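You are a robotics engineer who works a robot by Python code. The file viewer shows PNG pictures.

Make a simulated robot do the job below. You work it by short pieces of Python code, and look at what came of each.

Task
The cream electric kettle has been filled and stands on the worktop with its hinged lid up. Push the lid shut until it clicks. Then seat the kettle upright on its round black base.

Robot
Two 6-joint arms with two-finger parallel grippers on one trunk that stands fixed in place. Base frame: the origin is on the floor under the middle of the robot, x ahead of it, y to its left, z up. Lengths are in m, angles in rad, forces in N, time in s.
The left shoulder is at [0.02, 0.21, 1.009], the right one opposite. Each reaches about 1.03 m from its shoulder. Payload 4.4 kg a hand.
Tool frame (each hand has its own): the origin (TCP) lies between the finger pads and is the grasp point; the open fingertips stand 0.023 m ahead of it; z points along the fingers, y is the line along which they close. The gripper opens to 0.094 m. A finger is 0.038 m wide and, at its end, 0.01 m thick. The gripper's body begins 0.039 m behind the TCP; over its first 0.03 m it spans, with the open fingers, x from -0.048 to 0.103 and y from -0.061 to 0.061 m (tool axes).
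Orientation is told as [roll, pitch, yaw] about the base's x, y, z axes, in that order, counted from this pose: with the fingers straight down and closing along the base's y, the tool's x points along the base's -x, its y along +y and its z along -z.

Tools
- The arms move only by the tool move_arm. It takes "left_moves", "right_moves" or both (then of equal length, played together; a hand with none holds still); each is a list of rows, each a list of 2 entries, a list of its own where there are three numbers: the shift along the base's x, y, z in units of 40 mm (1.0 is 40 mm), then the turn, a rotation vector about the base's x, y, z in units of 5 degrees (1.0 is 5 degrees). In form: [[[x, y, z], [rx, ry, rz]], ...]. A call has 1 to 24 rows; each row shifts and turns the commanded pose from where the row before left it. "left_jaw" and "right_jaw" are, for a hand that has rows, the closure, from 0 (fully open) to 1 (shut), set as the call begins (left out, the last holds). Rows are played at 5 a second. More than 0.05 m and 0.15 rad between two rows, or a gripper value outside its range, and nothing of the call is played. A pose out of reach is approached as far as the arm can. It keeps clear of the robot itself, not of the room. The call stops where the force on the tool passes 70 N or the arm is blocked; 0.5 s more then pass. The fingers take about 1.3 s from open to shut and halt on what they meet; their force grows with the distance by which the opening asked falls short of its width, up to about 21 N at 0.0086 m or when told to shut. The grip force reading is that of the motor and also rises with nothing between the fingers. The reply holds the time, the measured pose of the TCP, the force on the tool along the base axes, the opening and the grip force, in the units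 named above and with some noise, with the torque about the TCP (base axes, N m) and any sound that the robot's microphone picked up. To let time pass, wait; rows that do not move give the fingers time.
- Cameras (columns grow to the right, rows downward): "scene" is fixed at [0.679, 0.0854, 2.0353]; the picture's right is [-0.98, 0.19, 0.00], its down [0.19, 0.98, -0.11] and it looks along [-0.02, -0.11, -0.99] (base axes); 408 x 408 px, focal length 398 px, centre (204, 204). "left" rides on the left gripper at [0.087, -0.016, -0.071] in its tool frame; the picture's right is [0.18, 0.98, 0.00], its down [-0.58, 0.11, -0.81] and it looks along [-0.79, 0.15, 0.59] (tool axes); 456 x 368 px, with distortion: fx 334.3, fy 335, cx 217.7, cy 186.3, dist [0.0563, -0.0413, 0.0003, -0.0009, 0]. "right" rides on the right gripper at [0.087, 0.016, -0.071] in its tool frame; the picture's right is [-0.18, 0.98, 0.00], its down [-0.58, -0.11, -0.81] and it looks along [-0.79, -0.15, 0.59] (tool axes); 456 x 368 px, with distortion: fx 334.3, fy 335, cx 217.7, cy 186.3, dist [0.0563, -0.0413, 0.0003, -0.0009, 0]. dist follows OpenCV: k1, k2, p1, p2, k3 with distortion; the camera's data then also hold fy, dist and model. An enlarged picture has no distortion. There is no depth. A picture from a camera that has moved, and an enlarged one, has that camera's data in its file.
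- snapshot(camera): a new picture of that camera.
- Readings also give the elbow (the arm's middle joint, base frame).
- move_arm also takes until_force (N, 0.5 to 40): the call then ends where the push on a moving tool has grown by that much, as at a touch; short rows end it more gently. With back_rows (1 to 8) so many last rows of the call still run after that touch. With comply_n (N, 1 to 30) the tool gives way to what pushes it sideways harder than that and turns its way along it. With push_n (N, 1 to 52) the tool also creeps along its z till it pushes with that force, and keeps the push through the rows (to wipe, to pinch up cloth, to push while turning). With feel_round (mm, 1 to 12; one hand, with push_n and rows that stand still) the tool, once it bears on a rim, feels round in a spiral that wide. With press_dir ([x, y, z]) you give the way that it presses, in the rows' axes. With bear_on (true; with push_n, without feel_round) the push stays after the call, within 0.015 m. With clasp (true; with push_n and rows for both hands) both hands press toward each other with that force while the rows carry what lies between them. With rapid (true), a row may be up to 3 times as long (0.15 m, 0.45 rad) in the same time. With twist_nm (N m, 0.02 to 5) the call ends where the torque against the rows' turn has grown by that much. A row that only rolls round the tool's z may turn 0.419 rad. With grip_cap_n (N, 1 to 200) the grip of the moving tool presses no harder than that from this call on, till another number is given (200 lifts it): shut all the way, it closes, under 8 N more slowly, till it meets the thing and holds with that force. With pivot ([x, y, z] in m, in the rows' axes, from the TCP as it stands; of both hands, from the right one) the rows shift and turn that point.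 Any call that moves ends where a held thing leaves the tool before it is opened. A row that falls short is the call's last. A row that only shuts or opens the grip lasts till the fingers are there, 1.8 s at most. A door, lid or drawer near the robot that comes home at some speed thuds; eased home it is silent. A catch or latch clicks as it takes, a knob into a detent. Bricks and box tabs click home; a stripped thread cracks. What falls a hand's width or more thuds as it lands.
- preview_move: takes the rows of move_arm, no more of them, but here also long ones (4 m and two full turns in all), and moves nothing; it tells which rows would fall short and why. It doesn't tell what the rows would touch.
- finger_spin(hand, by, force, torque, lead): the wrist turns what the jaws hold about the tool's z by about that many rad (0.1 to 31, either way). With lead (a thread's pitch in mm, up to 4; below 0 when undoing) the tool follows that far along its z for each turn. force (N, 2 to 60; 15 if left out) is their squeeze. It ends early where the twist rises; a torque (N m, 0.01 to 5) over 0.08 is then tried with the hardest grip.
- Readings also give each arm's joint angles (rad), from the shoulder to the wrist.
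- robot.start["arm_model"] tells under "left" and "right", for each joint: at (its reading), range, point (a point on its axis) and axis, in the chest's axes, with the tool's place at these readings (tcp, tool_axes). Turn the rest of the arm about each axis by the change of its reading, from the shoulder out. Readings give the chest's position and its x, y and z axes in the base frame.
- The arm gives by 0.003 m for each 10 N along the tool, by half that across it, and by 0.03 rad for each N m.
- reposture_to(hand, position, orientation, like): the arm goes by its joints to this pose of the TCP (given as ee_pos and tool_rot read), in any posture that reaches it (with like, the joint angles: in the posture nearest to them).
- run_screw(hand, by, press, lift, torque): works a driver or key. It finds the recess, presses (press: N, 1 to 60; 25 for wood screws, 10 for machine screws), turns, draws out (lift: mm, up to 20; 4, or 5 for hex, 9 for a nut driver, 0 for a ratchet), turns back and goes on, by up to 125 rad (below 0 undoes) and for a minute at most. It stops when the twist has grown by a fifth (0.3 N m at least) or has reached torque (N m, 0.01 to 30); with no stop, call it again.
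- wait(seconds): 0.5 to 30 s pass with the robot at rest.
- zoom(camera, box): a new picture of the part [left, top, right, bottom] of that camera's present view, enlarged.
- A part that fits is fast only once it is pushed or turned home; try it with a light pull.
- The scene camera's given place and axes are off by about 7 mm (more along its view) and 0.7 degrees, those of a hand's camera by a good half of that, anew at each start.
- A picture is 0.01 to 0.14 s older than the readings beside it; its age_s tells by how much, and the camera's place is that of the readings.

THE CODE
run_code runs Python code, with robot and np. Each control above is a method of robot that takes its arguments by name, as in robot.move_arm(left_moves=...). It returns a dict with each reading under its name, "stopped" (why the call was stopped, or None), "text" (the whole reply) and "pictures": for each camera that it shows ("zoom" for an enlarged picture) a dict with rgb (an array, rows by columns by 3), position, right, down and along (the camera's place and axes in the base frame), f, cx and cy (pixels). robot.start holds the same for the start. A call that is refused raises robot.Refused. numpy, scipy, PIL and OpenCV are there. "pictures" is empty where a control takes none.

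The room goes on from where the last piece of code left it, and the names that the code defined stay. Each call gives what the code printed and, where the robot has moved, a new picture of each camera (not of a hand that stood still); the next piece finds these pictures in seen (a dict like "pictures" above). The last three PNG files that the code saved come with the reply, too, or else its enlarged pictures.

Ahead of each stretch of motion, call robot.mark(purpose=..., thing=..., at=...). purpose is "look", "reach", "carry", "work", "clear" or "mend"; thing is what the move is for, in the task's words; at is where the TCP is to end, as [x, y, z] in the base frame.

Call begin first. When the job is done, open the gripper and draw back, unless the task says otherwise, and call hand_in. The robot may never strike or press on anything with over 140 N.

Request:
begin()

```text
The code runs in /workdir/runs/start0.
time_s: 0.0
left_ee_pos: [0.548, 0.1842, 1.3388]
left_tool_rot: [-0.001, -0.004, 0.0]
left_contact_force: [-0.6, 0.3, 0.3]
left_moment: [0.01, 0.0, -0.02]
left_width: 0.0939
left_finger_force: 0.0
left_joint angles: [-0.478, 0.318, 0.0, 1.321, -0.312, 1.663, 0.475]
left_elbow: [0.1842, 0.2798, 1.444]
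right_ee_pos: [0.4819, -0.219, 1.3379]
right_tool_rot: [-0.001, 0.001, -0.002]
right_contact_force: [-0.1, -0.2, 0.2]
right_moment: [0.04, 0.03, -0.01]
right_width: 0.0939
right_finger_force: 0.0
right_joint angles: [-0.48, 0.154, 0.0, 1.522, -0.309, 1.63, 0.487]
right_elbow: [0.1164, -0.3158, 1.4541]
chest position: [0.0002, -0.0013, 1.0094]
chest axes: [[1.0, 0.0, 0.0], [0.0, 1.0, 0.0], [0.0, 0.0, 1.0]]
at 0 s; pictures: scene, right, left
```

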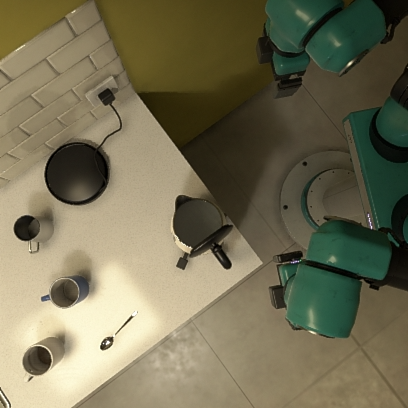

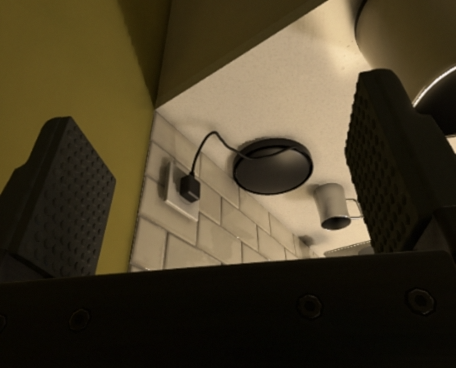

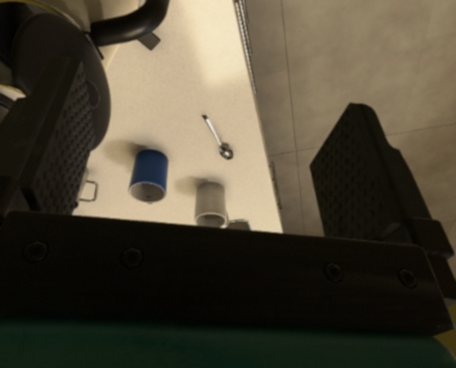

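```python
from PIL import Image
import cv2, json
print(robot.start.keys())
for k,v in robot.start['pictures'].items():
    print(k,{a:b for a,b in v.items() if a!='rgb'})
print(robot.start['arm_model'])
z1=robot.zoom(camera='scene',box=[155,180,255,280])
z2=robot.zoom(camera='scene',box=[25,110,145,230])
z3=robot.zoom(camera='scene',box=[0,0,408,408])
print({a:b for a,b in z1['pictures']['zoom'].items() if a!='rgb'}, z1['pictures']['zoom']['rgb'].shape)
```

```text
dict_keys(['stopped', 'text', 'time_s', 'left_ee_pos', 'left_tool_rot', 'left_contact_force', 'left_moment', 'left_width', 'left_finger_force', 'left_joint angles', 'left_elbow', 'right_ee_pos', 'right_tool_rot', 'right_contact_force', 'right_moment', 'right_width', 'right_finger_force', 'right_joint angles', 'right_elbow', 'chest position', 'chest axes', 'pictures', 'arm_model'])
scene {'position': array([0.679 , 0.0854, 2.0353]), 'right': array([-0.9813,  0.1926,  0.    ]), 'down': array([ 0.1914,  0.9751, -0.1117]), 'along': array([-0.0215, -0.1096, -0.9937]), 'f': 398.4, 'cx': 204.0, 'cy': 204.0, 'age_s': 0.114}
right {'position': array([ 0.3963, -0.2014,  1.4105]), 'right': array([ 0.1837,  0.9829, -0.0011]), 'down': array([ 0.5804, -0.1075,  0.8073]), 'along': array([ 0.7934, -0.149 , -0.5903]), 'f': 334.3, 'cx': 217.7, 'cy': 186.3, 'fy': 335.0, 'dist': array([ 0.0563, -0.0413,  0.0003, -0.0009,  0.    ]), 'model': 'radial', 'age_s': 0.117}
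left {'position': array([0.4613, 0.1673, 1.4107]), 'right': array([-1.843e-01,  9.829e-01, -4.000e-04]), 'down': array([0.5803, 0.1092, 0.807 ]), 'along': array([ 0.7933,  0.1485, -0.5905]), 'f': 334.3, 'cx': 217.7, 'cy': 186.3, 'fy': 335.0, 'dist': array([ 0.0563, -0.0413,  0.0003, -0.0009,  0.    ]), 'model': 'radial', 'age_s': 0.097}
{'left': {'at': [-0.47892, 0.31835, 0.0, 1.32104, -0.31172, 1.66312, 0.47508], 'range': [[-2.25147, 2.25147], [-1.46608, 2.05949], [0.0, 0.0], [0.03491, 2.56563], [-2.86234, 2.86234], [-2.00713, 2.00713], [-3.00197, 3.00197]], 'point': [[0.02, 0.1484, -0.1677], [0.02, 0.2096, 0.0], [0.059, 0.2363, 0.1321], [0.1845, 0.2773, 0.4344], [0.2919, 0.2361, 0.4843], [0.5472, 0.1843, 0.5079], [0.5473, 0.1843, 0.4379]], 'axis': [[0.0, 0.3429, 0.9394], [0.4608, 0.8337, -0.3043], [0.0, 0.0, 0.0], [0.4608, 0.8337, -0.3043], [-0.8855, 0.4553, -0.0932], [0.4572, 0.8894, 0.0011], [-0.0014, -0.0005, 1.0]], 'slides': [False, False, False, False, False, False, False], 'tcp': [0.5475, 0.1844, 0.3309], 'tool_axes': [[-1.0, -0.0002, -0.0014], [-0.0002, 1.0, 0.0005], [0.0014, 0.0005, -1.0]]}, 'right': {'at': [-0.47997, 0.15376, 0.0, 1.5214, -0.30962, 1.63014, 0.48625], 'range': [[-2.25147, 2.25147], [-1.46608, 2.05949], [0.0, 0.0], [0.03491, 2.56563], [-2.86234, 2.86234], [-2.00713, 2.00713], [-3.00197, 3.00197]], 'point': [[0.02, -0.1484, -0.1677], [0.02, -0.2096, 0.0], [0.0391, -0.2478, 0.1336], [0.1195, -0.3173, 0.4459], [0.2278, -0.274, 0.492], [0.4831, -0.2188, 0.507], [0.4831, -0.2188, 0.437]], 'axis': [[0.0, 0.3429, -0.9394], [-0.4618, 0.8332, 0.3042], [0.0, 0.0, 0.0], [-0.4618, 0.8332, 0.3042], [0.8822, 0.4671, 0.0597], [-0.4679, 0.8838, 0.0], [0.0003, 0.0001, -1.0]], 'slides': [False, False, False, False, False, False, False], 'tcp': [0.4831, -0.2188, 0.33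], 'tool_axes': [[-1.0, -0.0007, -0.0003], [-0.0007, 1.0, 0.0001], [0.0003, 0.0001, -1.0]]}}
{'position': array([0.679 , 0.0854, 2.0353]), 'right': array([-0.9813,  0.1926,  0.    ]), 'down': array([ 0.1914,  0.9751, -0.1117]), 'along': array([-0.0215, -0.1096, -0.9937]), 'f': 1625.6, 'cx': 199.9, 'cy': 97.9, 'age_s': 0.114} (408, 408, 3)
at 0 s; pictures: 002_zoom.png, 003_zoom.png, 004_zoom.png
```

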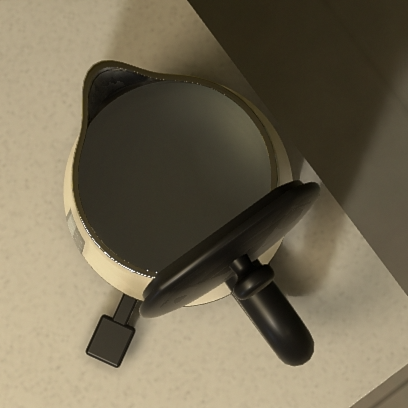

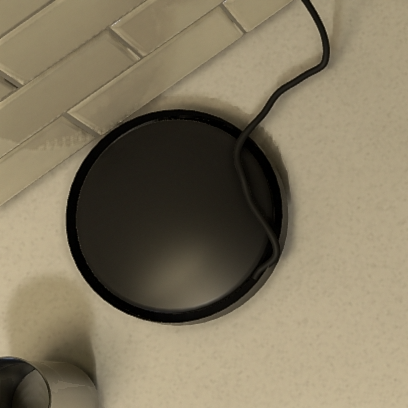

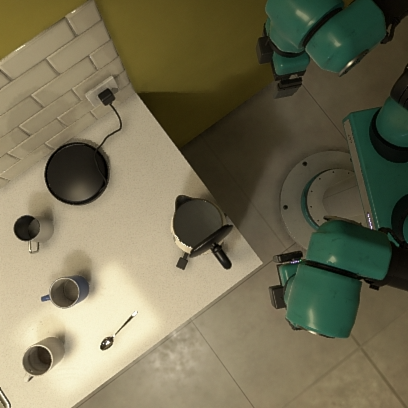

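```python
def save(z,name,scale=2):
    p=z['pictures']['zoom'] if 'pictures' in z else z
    im=Image.fromarray(p['rgb']); im=im.resize((im.width*scale,im.height*scale),Image.LANCZOS); im.save(name); return p
def bright(p,name,scale=2,g=0.55):
    a=(255*(p['rgb']/255.)**g).astype(np.uint8)
    im=Image.fromarray(a); im=im.resize((im.width*scale,im.height*scale),Image.LANCZOS); im.save(name); return p
zr=robot.zoom(camera='right',box=[160,100,340,245])['pictures']['zoom']
bright(zr,'a.png')
zl=robot.zoom(camera='left',box=[0,0,230,186])['pictures']['zoom']
bright(zl,'b.png')
zs=robot.zoom(camera='scene',box=[35,80,165,210])['pictures']['zoom']
bright(zs,'c.png')
```

```text
at 0 s; pictures: a.png, b.png, c.png
```

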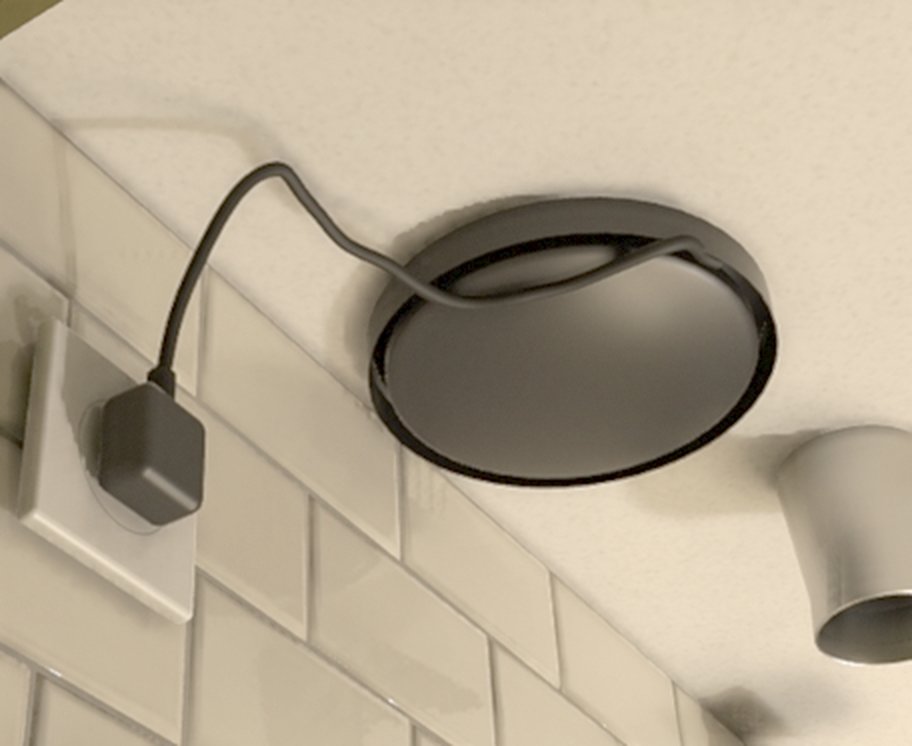

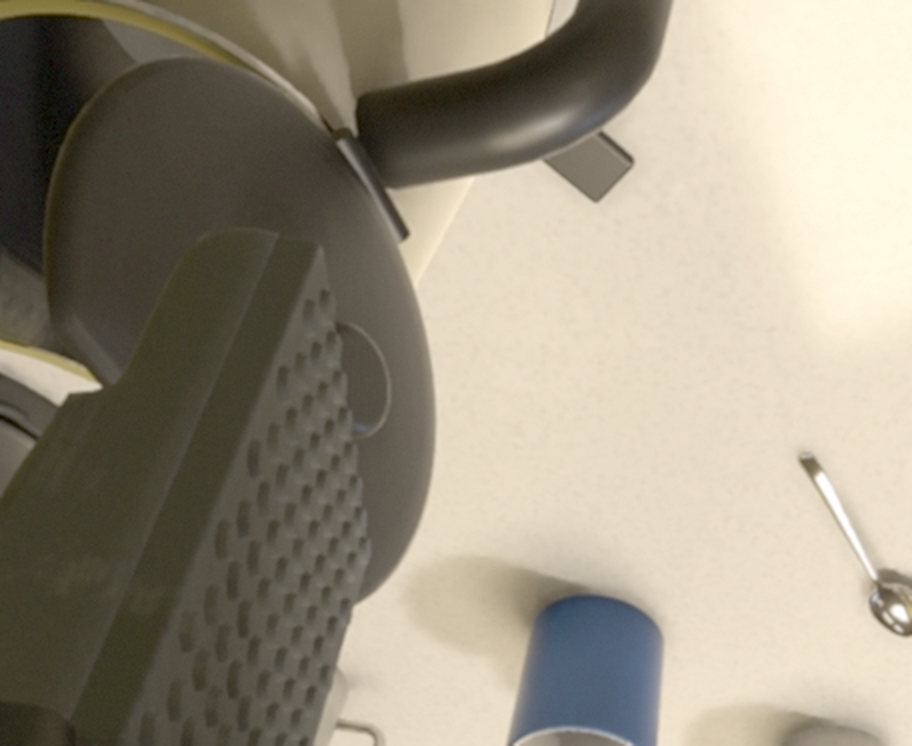

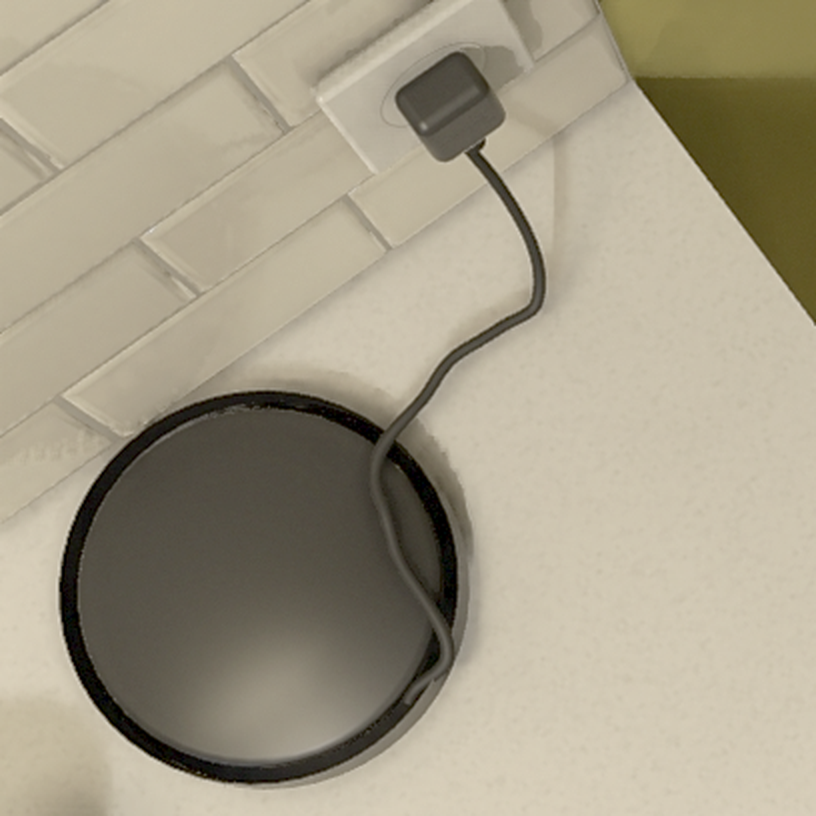

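```python
def ray(p,u,v):
    fx=p['f']; fy=p.get('fy',fx)
    if p.get('dist') is not None and np.any(p.get('dist')):
        K=np.array([[fx,0,p['cx']],[0,fy,p['cy']],[0,0,1]])
        x,y=cv2.undistortPoints(np.array([[[u,v]]],float),K,np.array(p['dist']))[0,0]
    else:
        x=(u-p['cx'])/fx; y=(v-p['cy'])/fy
    d=np.array(p['along'])+x*np.array(p['right'])+y*np.array(p['down'])
    return np.array(p['position']),d/np.linalg.norm(d)
def proj(p,X):
    X=np.atleast_2d(X)-np.array(p['position'])
    z=X@p['along']; x=X@p['right']/z; y=X@p['down']/z
    fx=p['f']; fy=p.get('fy',fx)
    if p.get('dist') is not None:
        k1,k2,p1,p2,k3=p['dist']; r2=x*x+y*y; s=1+k1*r2+k2*r2*r2+k3*r2**3
        x,y=x*s+2*p1*x*y+p2*(r2+2*x*x), y*s+p1*(r2+2*y*y)+2*p2*x*y
    return np.c_[p['cx']+fx*x,p['cy']+fy*y]
def tri(*rs):
    A=np.zeros((3,3));b=np.zeros(3)
    for o,d in rs:
        M=np.eye(3)-np.outer(d,d);A+=M;b+=M@o
    X=np.linalg.solve(A,b)
    return X,[round(float(np.linalg.norm(np.cross(X-o,d))),4) for o,d in rs]
def onz(r,z):
    o,d=r; return o+d*(z-o[2])/d[2]
np.set_printoptions(precision=4,suppress=True)
S=robot.start['pictures']
print(zr['rgb'].shape,zl['rgb'].shape,zs['rgb'].shape)
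print('cord bend',tri(ray(zr,277/2,168/2),ray(zs,537/2,305/2)))
print('cord end',tri(ray(zr,720/2,265/2),ray(zs,410/2,698/2)))
print('top corner',tri(ray(S['right'],156,108),ray(zs,636/2,80/2)))
print('spoon bowl',tri(ray(S['left'],226.5,152),ray(S['scene'],106.5,343)))
print('spoon end',tri(ray(S['left'],203.5,115),ray(S['scene'],137,311.5)))
print('switch',tri(ray(zl,598/2,202/2),ray(z1['pictures']['zoom'],86,353)))
print('switch',tri(ray(zl,633/2,162/2),ray(z1['pictures']['zoom'],118,367)))
k1=robot.zoom(camera='scene',box=[165,188,250,273])['pictures']['zoom']
bright(k1,'a.png',scale=2,g=0.5)
zr2=robot.zoom(camera='right',box=[300,0,456,126])['pictures']['zoom']
bright(zr2,'b.png')
bright(S['left'],'c.png')
```

```text
(373, 456, 3) (373, 456, 3) (408, 408, 3)
cord bend (array([ 0.8447, -0.2905,  0.947 ]), [0.0015, 0.0015])
cord end (array([ 0.9295, -0.1256,  0.948 ]), [0.0013, 0.0013])
top corner (array([ 0.7845, -0.3912,  0.9273]), [0.0006, 0.0006])
spoon bowl (array([0.9854, 0.2835, 0.9268]), [0.0011, 0.0011])
spoon end (array([0.89  , 0.2183, 0.9286]), [0.002, 0.002])
switch (array([0.7627, 0.1201, 0.9478]), [0.0026, 0.0026])
switch (array([0.7434, 0.1328, 0.9492]), [0.0022, 0.0022])
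at 0 s; pictures: a.png, b.png, c.png
```

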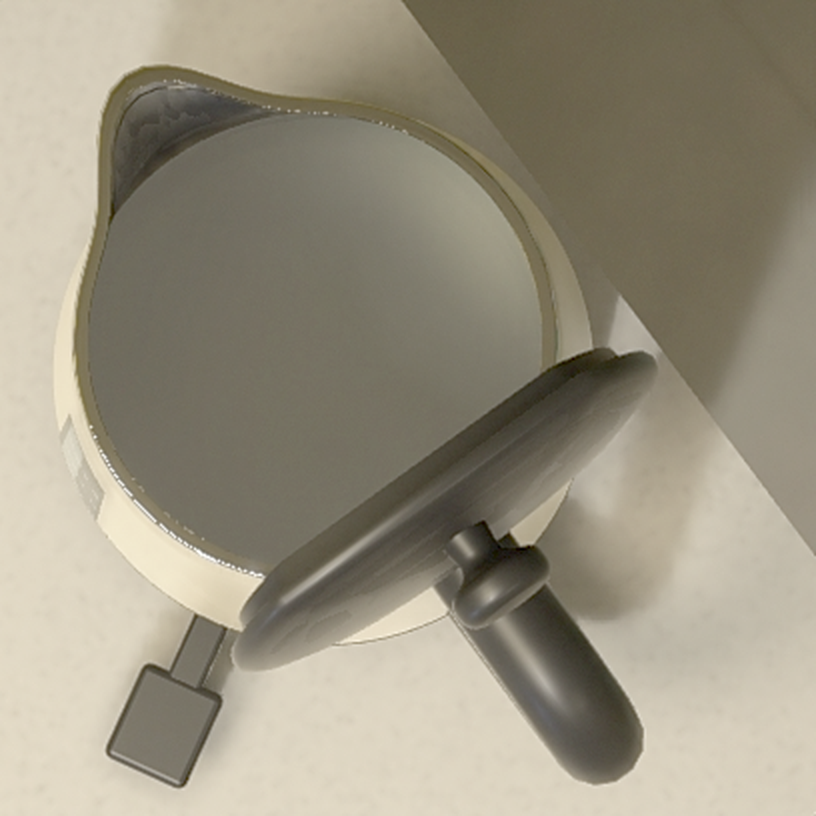

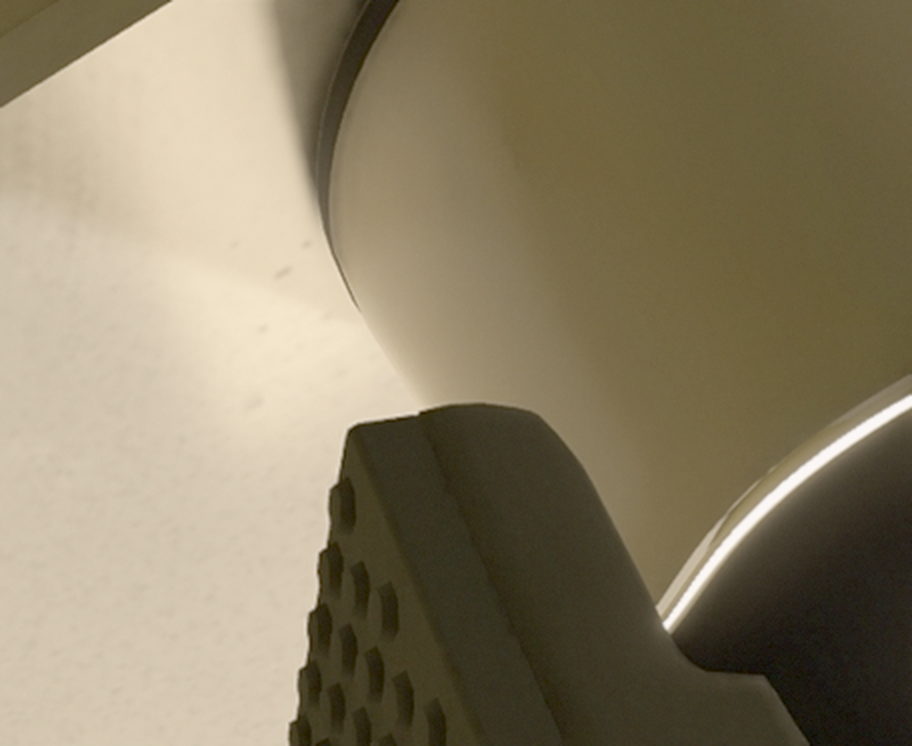

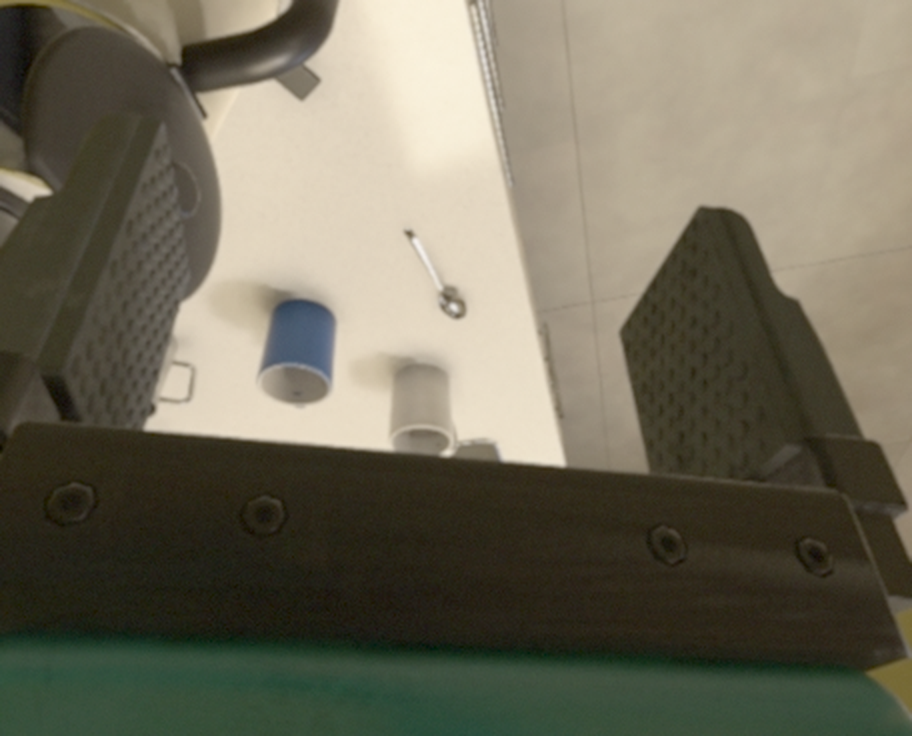

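```python
from scipy.optimize import least_squares
def fitcirc(obs,x0,fixz=None):
    def res(x):
        z=x[3] if fixz is None else fixz
        return [np.linalg.norm(onz(ray(p,u,v),z)[:2]-x[:2])-x[2] for p,u,v in obs]
    r=least_squares(res,x0); return r.x,np.round(r.fun*1000,1)
def O(p,pts,s=2): return [(p,u/s,v/s) for u,v in pts]
rim=O(k1,[(73,340),(88,440),(150,528),(230,578),(556,320),(518,200),(440,132),(340,100)])+O(zr2,[(657,608),(700,545),(760,480),(830,425),(912,375)])+O(zl,[(135,0),(200,25),(260,62),(320,110)])
print('rim',fitcirc(rim,[.67,.04,.06,1.12]))
foot=O(zr2,[(362,0),(332,80),(316,160),(322,220),(345,285)])+O(k1,[(130,573),(190,613),(340,645),(400,636),(450,615),(560,505)])
print('foot',fitcirc(foot,[.67,.04,.08,.93]))
base=O(zr,[(369,380),(400,440),(470,478),(560,487),(650,470),(740,415),(777,340),(735,265),(600,232),(480,255),(410,305)])+O(zs,[(59,590),(100,470),(180,405),(260,390),(350,412),(435,495),(459,585),(420,705),(340,768),(260,783),(160,755),(85,685)])
print('base',fitcirc(base,[.95,-.2,.085,.95]))
print('hinge end',tri(ray(zl,345/2,137/2),ray(k1,510/2,538/2)))
for nm,uv,z in [('knob',(502,586),1.19),('knobstem',(470,540),1.19),('lidL',(238,660),1.19),('lidR',(655,358),1.19),('handle end',(625,772),1.09),('handle mid',(525,635),1.11),('spout',(135,70),1.13)]:
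    print(nm,onz(ray(k1,uv[0]/2,uv[1]/2),z))
print('knob',tri(ray(zl,350/2,380/2),ray(k1,502/2,586/2)))
for uv in [(262,264),(181,152),(134,92),(80,408),(0,188)]:
    print(uv,onz(ray(S['scene'],*uv),.925))
```

```text
rim (array([0.6819, 0.0268, 0.0596, 1.1141]), array([-1. , -0.3, -0.5, -0.3, -1.4,  0.6,  0.3,  0.3,  2.8,  0.9, -0.2,
       -1.3, -2.3, -1.5, -0. ,  1. ,  2.9]))
foot (array([0.6826, 0.023 , 0.0787, 0.9326]), array([ 0.6, -0.4, -0.2, -0.5,  0.4,  0.6, -0.4, -0.5,  0.2,  0.1,  0. ]))
base (array([ 0.9859, -0.1877,  0.0877,  0.95  ]), array([ 1.5,  1.4,  2.1,  0.9, -0.7, -3.3, -2.4, -0.2, -0.5,  0.2, -2. ,
       -0.2, -0. ,  0.5, -0.9, -2. , -1.4,  0.9,  3.4,  3.3,  1.3, -1.3,
       -0.6]))
hinge end (array([0.6455, 0.0817, 1.1192]), [0.0007, 0.0007])
knob [0.6516 0.0913 1.19  ]
knobstem [0.6566 0.0801 1.19  ]
lidL [0.7115 0.096  1.19  ]
lidR [0.6086 0.0487 1.19  ]
handle end [0.6278 0.1421 1.09  ]
handle mid [0.6459 0.1044 1.11  ]
spout [ 0.7116 -0.0452  1.13  ]
knob (array([0.6528, 0.0946, 1.1906]), [0.0035, 0.0035])
(262, 264) [0.5301 0.1571 0.925 ]
(181, 152) [ 0.6905 -0.1958  0.925 ]
(134, 92) [ 0.791  -0.3964  0.925 ]
(80, 408) [1.0825 0.4338 0.925 ]
(0, 188) [ 1.2102 -0.1923  0.925 ]
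at 0 s; pictures: none, as the robot has not moved
```

```python
from scipy.spatial.transform import Rotation as Rot
C=np.array([0.682,0.0255,0.]); az=np.radians(115.0)
er=np.array([np.cos(az),np.sin(az),0]); et=np.array([-np.sin(az),np.cos(az),0]); ez=np.array([0,0,1.])
def onplane(r,P,n):
    o,d=r; return o+d*((P-o)@n)/(d@n)
def rz(X): return np.array([(X-C)@er,(X-C)@et,X[2]])
zl2=robot.zoom(camera='left',box=[70,0,190,97])['pictures']['zoom']
bright(zl2,'a.png',g=0.45)
for uv in [(375,140),(450,128),(520,112),(570,90),(605,55),(622,5)]:
    print(uv,rz(onplane(ray(zl,uv[0]/2,uv[1]/2),C,et)))
AM=robot.start['arm_model']; CH=np.array(robot.start['chest position'])
def fk(q,h='left',pts=False):
    m=AM[h]; R=np.eye(3); t=np.zeros(3); P=[]
    for i in range(7):
        a=np.array(m['axis'][i]); p=np.array(m['point'][i])
        P.append(R@p+t+CH)
        if np.linalg.norm(a)<.5: continue
        Ri=Rot.from_rotvec(a/np.linalg.norm(a)*(q[i]-m['at'][i])).as_matrix()
        t=t+R@(p-Ri@p); R=R@Ri
    X=R@np.array(m['tcp'])+t+CH; A=R@np.array(m['tool_axes']).T
    return (X,A,P) if pts else (X,A)
def ik(X,A,q0,h='left'):
    idx=[0,1,3,4,5,6]; rg=np.array(AM[h]['range'])[idx]
    def f(x):
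        q=np.zeros(7);q[idx]=x; Y,B=fk(q,h)
        return np.r_[Y-X,0.2*Rot.from_matrix(B@A.T).as_rotvec()]
    r=least_squares(f,np.clip(np.array(q0)[idx],rg[:,0]+1e-4,rg[:,1]-1e-4),bounds=(rg[:,0],rg[:,1]))
    q=np.zeros(7);q[idx]=r.x; return q,np.linalg.norm(r.fun)
def toolR(azd,down,up=True):
    a=np.radians(azd);d=np.radians(down)
    f=np.array([np.cos(a),np.sin(a),0]); z=f*np.cos(d)-ez*np.sin(d); x=f*np.sin(d)+ez*np.cos(d)
    if not up:x=-x
    return np.c_[x,np.cross(z,x),z]
B=np.array([0.986,-0.188,0])
for up in (True,False):
    q=np.array(AM['left']['at']); q[6]+=2 if up else -1.1
    for nm,X,A in [('pre',C+er*.11+ez*1.25,toolR(-65,80,up)),('pre',C+er*.11+ez*1.25,toolR(-65,50,up)),('press',C-er*.03+ez*1.15,toolR(-65,60,up)),('gr45',C+er*.11+ez*1.08,toolR(-65,45,up)),('gr20',C+er*.11+ez*1.06,toolR(-65,20,up)),('gr0',C+er*.11+ez*1.06,toolR(-65,0,up))]+[('pl%d_%d'%(a,d),B-toolR(a,0)[:,2]*.11+ez*1.09,toolR(a,d,up)) for a in(-65,-50,-35,-20) for d in (0,20,45)]:
        q,e=ik(X,A,q); print(up,nm,q.round(2),round(e,4))
```

```text
(375, 140) [0.0658 0.     1.105 ]
(450, 128) [ 0.0862 -0.      1.1088]
(520, 112) [0.1042 0.     1.1099]
(570, 90) [ 0.1161 -0.      1.1057]
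(605, 55) [ 0.1233 -0.      1.0932]
(622, 5) [ 0.1249 -0.      1.0698]
True pre [-0.42  0.49  0.    1.29 -0.21  1.38  2.46] 0.0
True pre [-0.31  0.37  0.    1.43  0.23  0.99  2.18] 0.0
True press [-0.44  0.65  0.    1.33  0.03  0.91  2.39] 0.0
True gr45 [-0.18  0.48  0.    1.69  0.52  0.66  1.76] 0.0
True gr20 [0.01 0.54 0.   1.72 1.25 0.81 1.02] 0.0
True gr0 [0.1  0.62 0.   1.74 1.59 1.1  0.68] 0.0
True pl-65_0 [-0.22  1.45  0.    0.03  1.11  0.92  1.77] 0.0148
True pl-65_20 [-0.29  1.4   0.    0.08  0.68  0.96  2.04] 0.025
True pl-65_45 [-0.36  1.35  0.    0.15  0.23  1.06  2.28] 0.0506
True pl-50_0 [-0.25  1.2   0.    0.6   1.44  0.57  1.32] 0.0
True pl-50_20 [-0.34  1.2   0.    0.53  0.63  0.58  2.08] 0.0
True pl-50_45 [-0.41  1.35  0.    0.19  0.06  1.    2.58] 0.0181
True pl-35_0 [-0.27  1.12  0.    0.87  2.17  0.37  0.58] 0.0
True pl-35_20 [-0.44  1.1   0.    0.89  0.21  0.12  2.59] 0.0
True pl-35_45 [-0.47  1.26  0.    0.45 -0.19  0.81  2.98] 0.0
True pl-20_0 [-0.5   1.13  0.    1.02  0.37 -0.49  2.5 ] 0.0
True pl-20_20 [-0.39  1.11  0.    0.81  2.14 -0.2   0.7 ] 0.0
True pl-20_45 [-0.38  1.26  0.    0.41  2.78 -0.82  0.05] 0.0
False pre [-0.42  0.49  0.    1.29 -0.21  1.37 -0.68] 0.0
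False pre [-0.31  0.37  0.    1.43  0.23  0.99 -0.97] 0.0
False press [-0.44  0.65  0.    1.33  0.03  0.91 -0.75] 0.0
False gr45 [-0.18  0.48  0.    1.69  0.52  0.66 -1.38] 0.0
False gr20 [ 0.01  0.54  0.    1.72  1.25  0.81 -2.12] 0.0
False gr0 [ 0.1   0.62  0.    1.74  1.59  1.1  -2.46] 0.0
False pl-65_0 [-0.22  1.45  0.    0.03  1.11  0.92 -1.37] 0.0147
False pl-65_20 [-0.29  1.4   0.    0.08  0.68  0.96 -1.1 ] 0.0249
False pl-65_45 [-0.36  1.35  0.    0.15  0.23  1.06 -0.86] 0.0505
False pl-50_0 [-0.25  1.2   0.    0.6   1.44  0.57 -1.82] 0.0
False pl-50_20 [-0.34  1.2   0.    0.53  0.63  0.58 -1.06] 0.0
False pl-50_45 [-0.41  1.35  0.    0.19  0.06  1.   -0.57] 0.018
False pl-35_0 [-0.27  1.12  0.    0.87  2.18  0.37 -2.56] 0.0
False pl-35_20 [-0.44  1.1   0.    0.89  0.21  0.12 -0.55] 0.0
False pl-35_45 [-0.47  1.26  0.    0.45 -0.19  0.81 -0.17] 0.0
False pl-20_0 [-0.5   1.13  0.    1.02  0.37 -0.49 -0.64] 0.0
False pl-20_20 [-0.39  1.11  0.    0.81  2.14 -0.2  -2.44] 0.0
False pl-20_45 [-0.39  1.22  0.    0.49  2.72 -0.77 -3.  ] 0.0091
at 0 s; pictures: a.png
```

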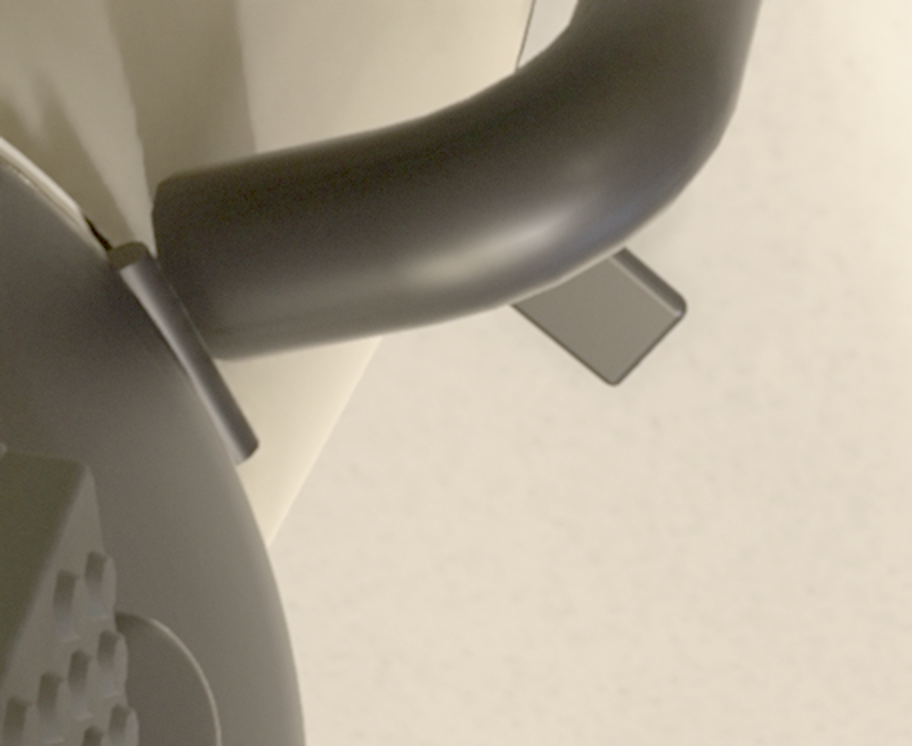

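```python
R0=np.diag([-1.,1,-1])
def pose(r,h='left'):
    return np.array(r[h+'_ee_pos']),Rot.from_euler('xyz',r[h+'_tool_rot']).as_matrix()@R0
last=robot.start
X,A=pose(last)
for uv in [(700,210),(622,330),(650,475),(800,440)]:
    P=onplane(ray(S['left'],uv[0]/2,uv[1]/2),X+A[:,1]*.047,A[:,1]); print(uv,A.T@(P-X))
def ease(n,k=3):
    w=np.array([min(i+1,n-i,k+1)/(k+1) for i in range(n)],float); return np.cumsum(w)/w.sum()
def rows_from(poses,X,A):
    rows=[]
    for Y,Bm in poses:
        rows.append([((Y-X)/.04).tolist(),(np.degrees(Rot.from_matrix(Bm@A.T).as_rotvec())/5).tolist()]); X,A=Y,Bm
    return rows
def slerp(A,Bm,s): return Rot.from_rotvec(s*Rot.from_matrix(Bm@A.T).as_rotvec()).as_matrix()@A
def bez(P,s):
    P=[np.array(p,float) for p in P]
    while len(P)>1: P=[(1-s)*a+s*b for a,b in zip(P[:-1],P[1:])]
    return P[0]
def show(r):
    print('\n'.join(l for l in r['text'].split('\n') if not l.startswith(('right','chest'))))
A1=toolR(-65,75)
X1=C+er*.095+ez*1.226-A1[:,2]*.023
poses=[(bez([X,[X1[0]-.03,X1[1]+.05,1.27],X1],s),slerp(A,A1,s)) for s in ease(17)]
rows=rows_from(poses,X,A)
print(X1,np.max([np.linalg.norm(r[1])*np.pi/36 for r in rows]))
print(robot.preview_move(left_moves=rows)['text'])
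```

```text
(700, 210) [0.0137 0.047  0.0267]
(622, 330) [-0.0218  0.047   0.0269]
(650, 475) [-0.0231  0.047  -0.0094]
(800, 440) [ 0.0169  0.047  -0.0246]
[0.6393 0.117  1.2482] 0.1441583088642235
every row is in reach
at 0 s; pictures: scene
```

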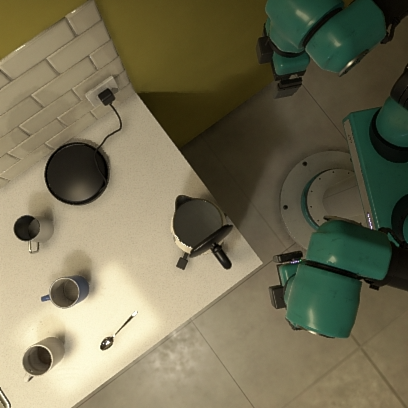

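```python
robot.mark(purpose='reach',thing='kettle lid',at=X1.tolist())
last=robot.move_arm(left_moves=rows,left_jaw=1.0)
show(last)
L1=robot.snapshot(camera='left')['pictures']['left']
bright(L1,'a.png')
```

```text
time_s: 3.8
left_ee_pos: [0.639, 0.1174, 1.2472]
left_tool_rot: [0.002, 0.269, 2.007]
left_contact_force: [0.5, -0.4, 0.4]
left_moment: [-0.03, 0.02, 0.0]
left_width: 0.0
left_finger_force: 16.7
left_joint angles: [-0.415, 0.478, 0.0, 1.306, -0.147, 1.3, 2.44]
left_elbow: [0.2499, 0.2492, 1.4151]
left joints allow a turn about the tool's z of: [5.411, -0.524]
at 4 s; pictures: scene, left, a.png
```

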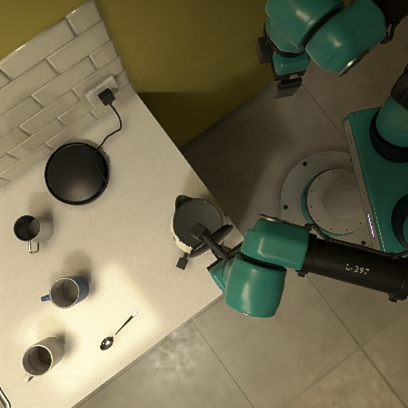

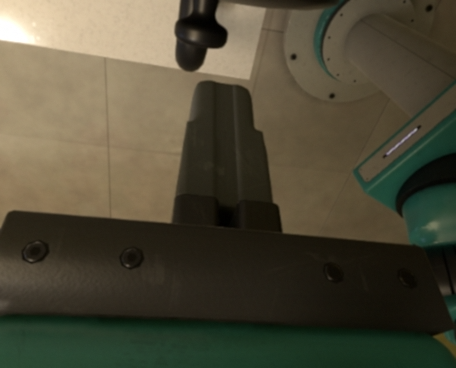

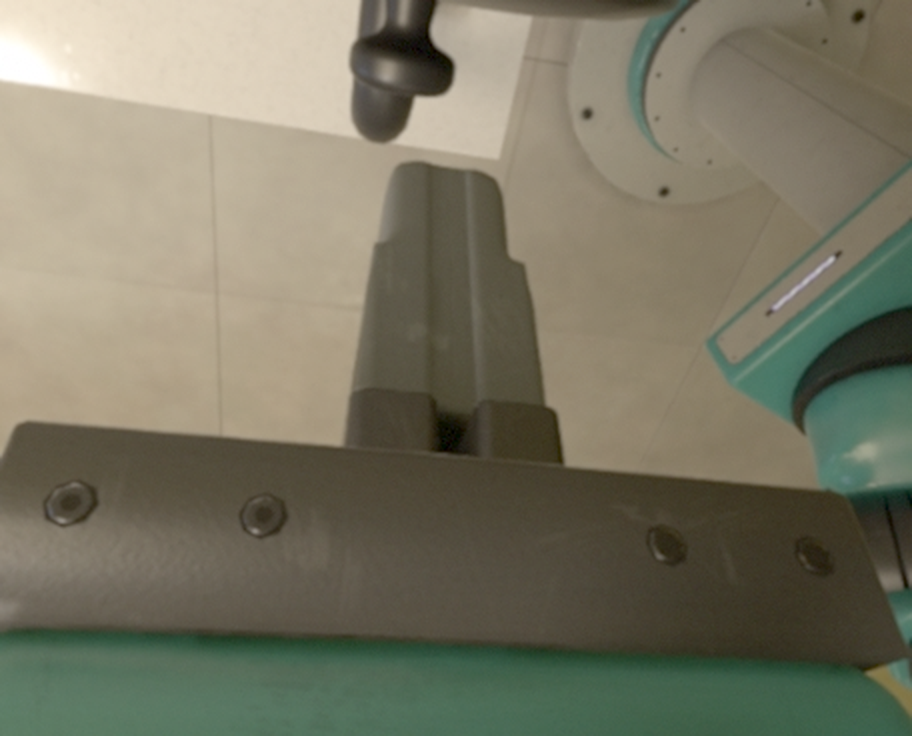

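```python
Xk,e=tri(ray(L1,402/2,68/2),ray(zl,350/2,380/2)); print(Xk,e,rz(Xk))
print('knob on 1.188',rz(onz(ray(L1,201,34),1.188)))
print('handle',rz(onz(ray(L1,378/2,125/2),1.095)))
print('corner',onz(ray(L1,249,80),.925))
# fingertip front corner follows an arc round the hinge
H=np.array([0.063,1.119])
def lidpose(th,down,rad=0.103,off=0.006):
    t=np.radians(th); u=np.array([-np.cos(t),np.sin(t)]); n=np.array([np.sin(t),np.cos(t)])
    c=H+rad*u+off*n
    Am=toolR(-65,down)
    N=er*n[0]+ez*n[1]
    # tip centre so that the nearest tip corner lies on the lid's face
    tip=C+er*c[0]+ez*c[1]+N*abs(Am[:,0]@N)*0.018
    return tip-Am[:,2]*.023,Am
for th in (80,70,60,50,40,30,20,10,0):
    Y,_=lidpose(th,75); print(th,rz(Y))
print(rz(pose(last)[0]))
```

```text
[0.6596 0.0965 1.1846] [0.0006, 0.0006] [ 0.0738 -0.0097  1.1846]
knob on 1.188 [ 0.0733 -0.0103  1.188 ]
handle [ 0.1169 -0.0115  1.095 ]
corner [0.5413 0.1618 0.925 ]
80 [0.073  0.     1.2465]
70 [0.0532 0.     1.2451]
60 [ 0.0337 -0.      1.2398]
50 [ 0.0153 -0.      1.2306]
40 [-0.0012  0.      1.2178]
30 [-0.0149 -0.      1.2019]
20 [-0.0252 -0.      1.1836]
10 [-0.0312  0.      1.1666]
0 [-0.034   0.      1.1519]
[0.1015 0.0001 1.2472]
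at 4 s; pictures: none, as the robot has not moved
```

```python
X,A=pose(last)
print(proj(L1,X+A@np.array([.019,0,.023]))*2)
C=C-et*0.007
poses=[lidpose(th,75-(80-th)/80*5) for th in (86,78,70,62,54,46,38,31,24,18,13,10)]
poses[0]=(0.5*(X+poses[1][0]),A)
rows=rows_from(poses,X,A)
robot.mark(purpose='work',thing='kettle lid',at=lidpose(0,70)[0].tolist())
last=robot.move_arm(left_moves=rows,until_force=8)
show(last)
L2=robot.snapshot(camera='left')['pictures']['left']
bright(L2,'a.png')
```

```text
[[463.3396 172.9689]]
time_s: 11.1
left_ee_pos: [0.7006, 0.0034, 1.17]
left_tool_rot: [-0.001, 0.333, 2.004]
left_contact_force: [-0.6, 0.6, -0.3]
left_moment: [-0.01, 0.0, 0.02]
left_width: 0.0
left_finger_force: 16.4
left_joint angles: [-0.475, 0.707, 0.0, 1.194, -0.115, 1.14, 2.499]
left_elbow: [0.3184, 0.1786, 1.374]
left joints allow a turn about the tool's z of: [5.411, -0.524]
at 11 s; pictures: scene, left, a.png
```

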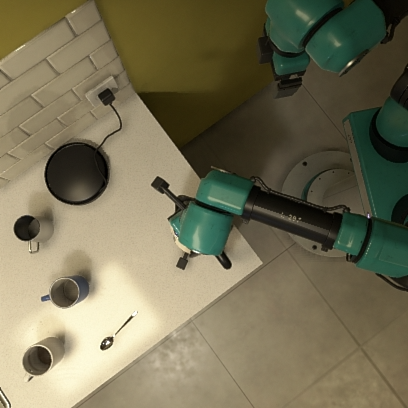

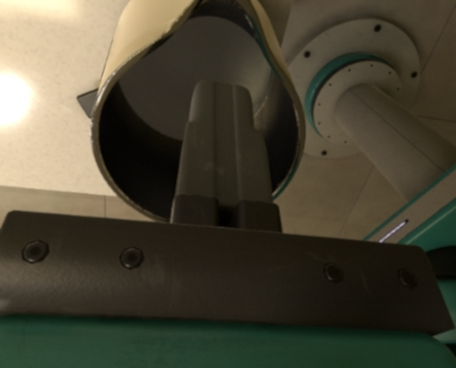

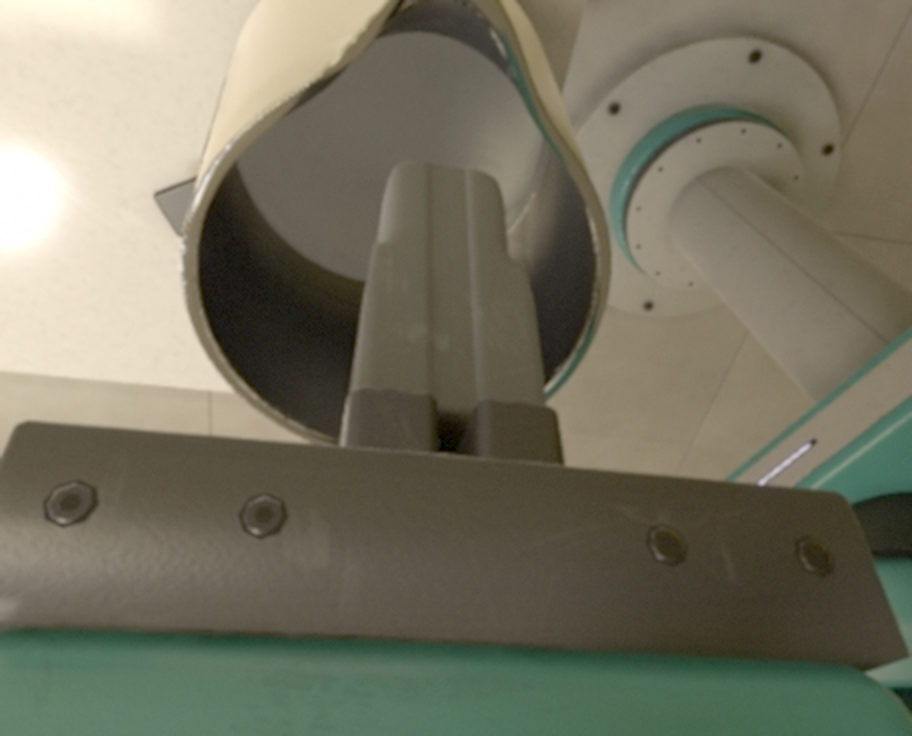

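```python
rim2=O(L2,[(182,270),(195,335),(240,398),(300,435),(555,397),(595,335),(610,265),(598,195),(192,200)])
print(fitcirc(rim2,[.68,.03,.06,1.114]))
print(fitcirc(rim2,[.68,.03,.06,1.114],1.114))
print(fitcirc(rim2+rim[8:],[.68,.03,.06,1.114]))
print(fitcirc(rim2+rim,[.68,.03,.06,1.114]))
k2=robot.zoom(camera='scene',box=[150,180,260,290])['pictures']['zoom']
bright(k2,'a.png')
R2=robot.snapshot(camera='right')['pictures']['right']
bright(R2,'b.png')
l2z=robot.zoom(camera='left',box=[140,130,320,275])['pictures']['zoom']
bright(l2z,'c.png',g=.4)
```

```text
(array([ 0.7411, -0.0436,  0.    ,  1.2654]), array([-0.,  0.,  0., -0.,  0., -0., -0.,  0., -0.]))
(array([0.6937, 0.024 , 0.0538, 1.114 ]), array([-0.3,  0.3,  0.3, -0.5,  0.6, -0.4, -0.3,  0.2,  0.1]))
(array([0.6898, 0.03  , 0.0574, 1.1036]), array([-0.2, -0.1, -0.6, -1.8,  0.1, -0.4,  0.2,  1.2,  0.7,  2.3,  0. ,
       -1.2, -2.2, -2.7,  1.5,  1.3,  0.7,  1.2]))
(array([0.6863, 0.0279, 0.0577, 1.1068]), array([ 2.7,  2.2,  0.4, -2.4, -5.8, -6.1, -4.7, -2.5,  3.7, -2.6, -2.6,
       -2.7, -1.5,  5.3,  7.8,  6.9,  5.7,  1.8, -0.6, -1.9, -3. , -3.6,
       -0. ,  0.6,  0.9,  2.2]))
at 11 s; pictures: a.png, b.png, c.png
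```

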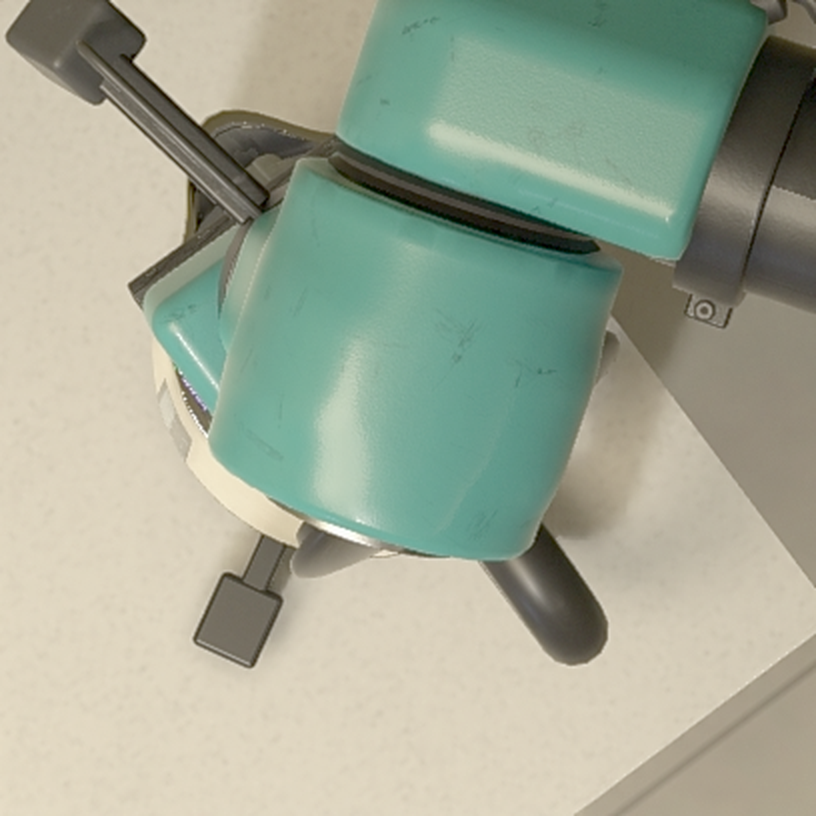

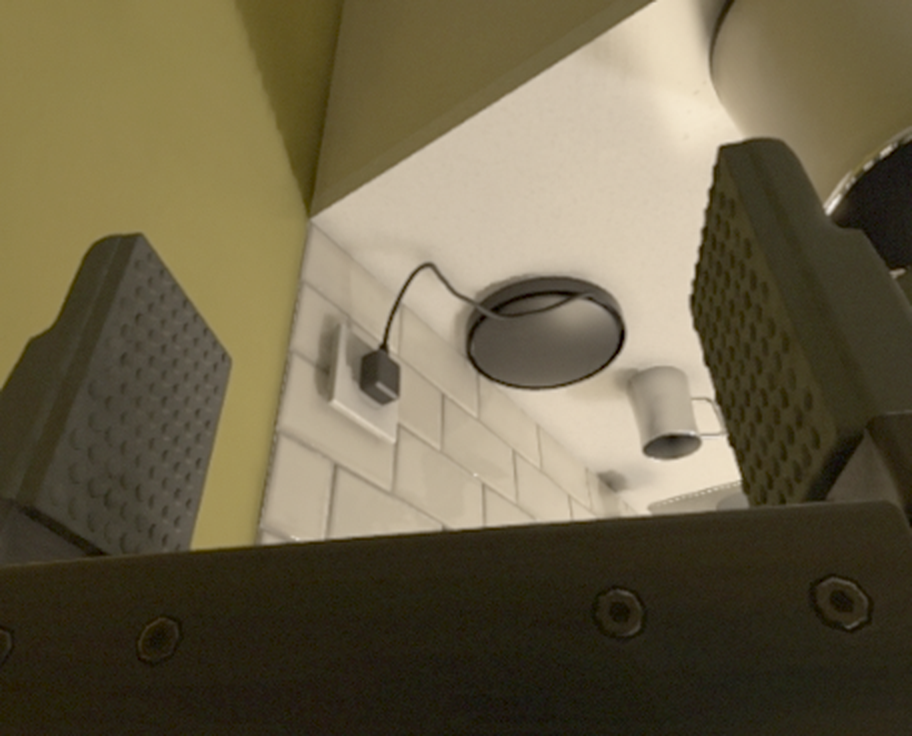

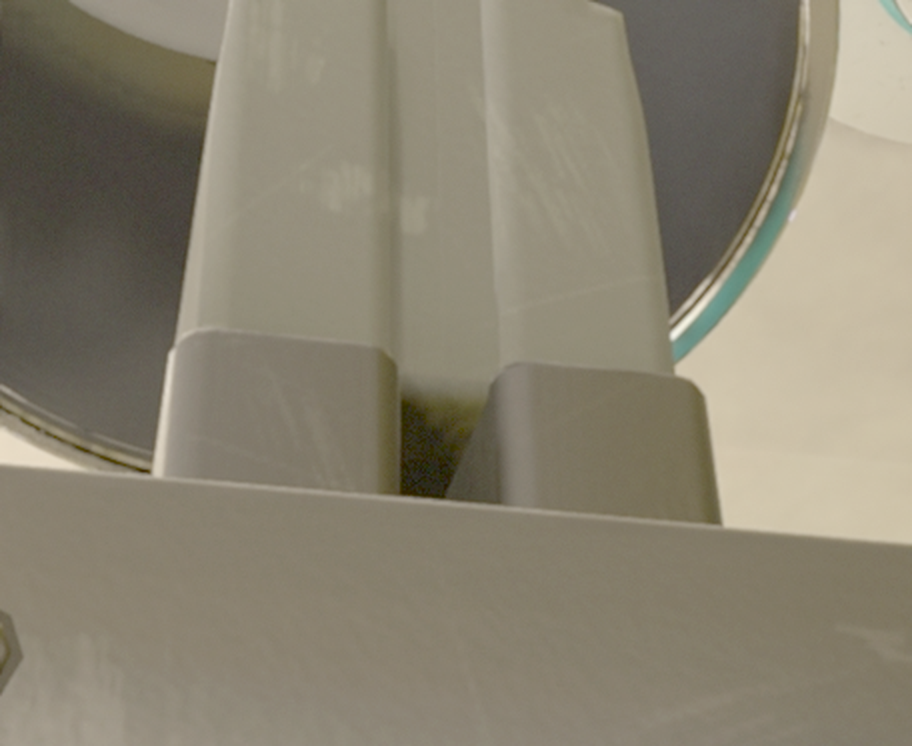

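```python
P0=pose(robot.start); PR=pose(robot.start,'right'); P2=pose(last)
P1=(np.array([0.639, 0.1174, 1.2472]),Rot.from_euler('xyz',[0.002, 0.269, 2.007]).as_matrix()@R0)
def crop(p,box,name,s=6,g=.55):
    a=(255*(p['rgb']/255.)**g).astype(np.uint8)
    im=Image.fromarray(a).crop(box); im.resize((im.width*s,im.height*s),Image.BICUBIC).save(name)
crop(S['scene'],(240,140,380,280),'a.png')
crop(L1,(160,0,360,120),'b.png',s=5)
zsp=robot.zoom(camera='scene',box=[80,280,170,370])['pictures']['zoom']
bright(zsp,'c.png',g=1)
```

```text
at 11 s; pictures: a.png, b.png, c.png
```

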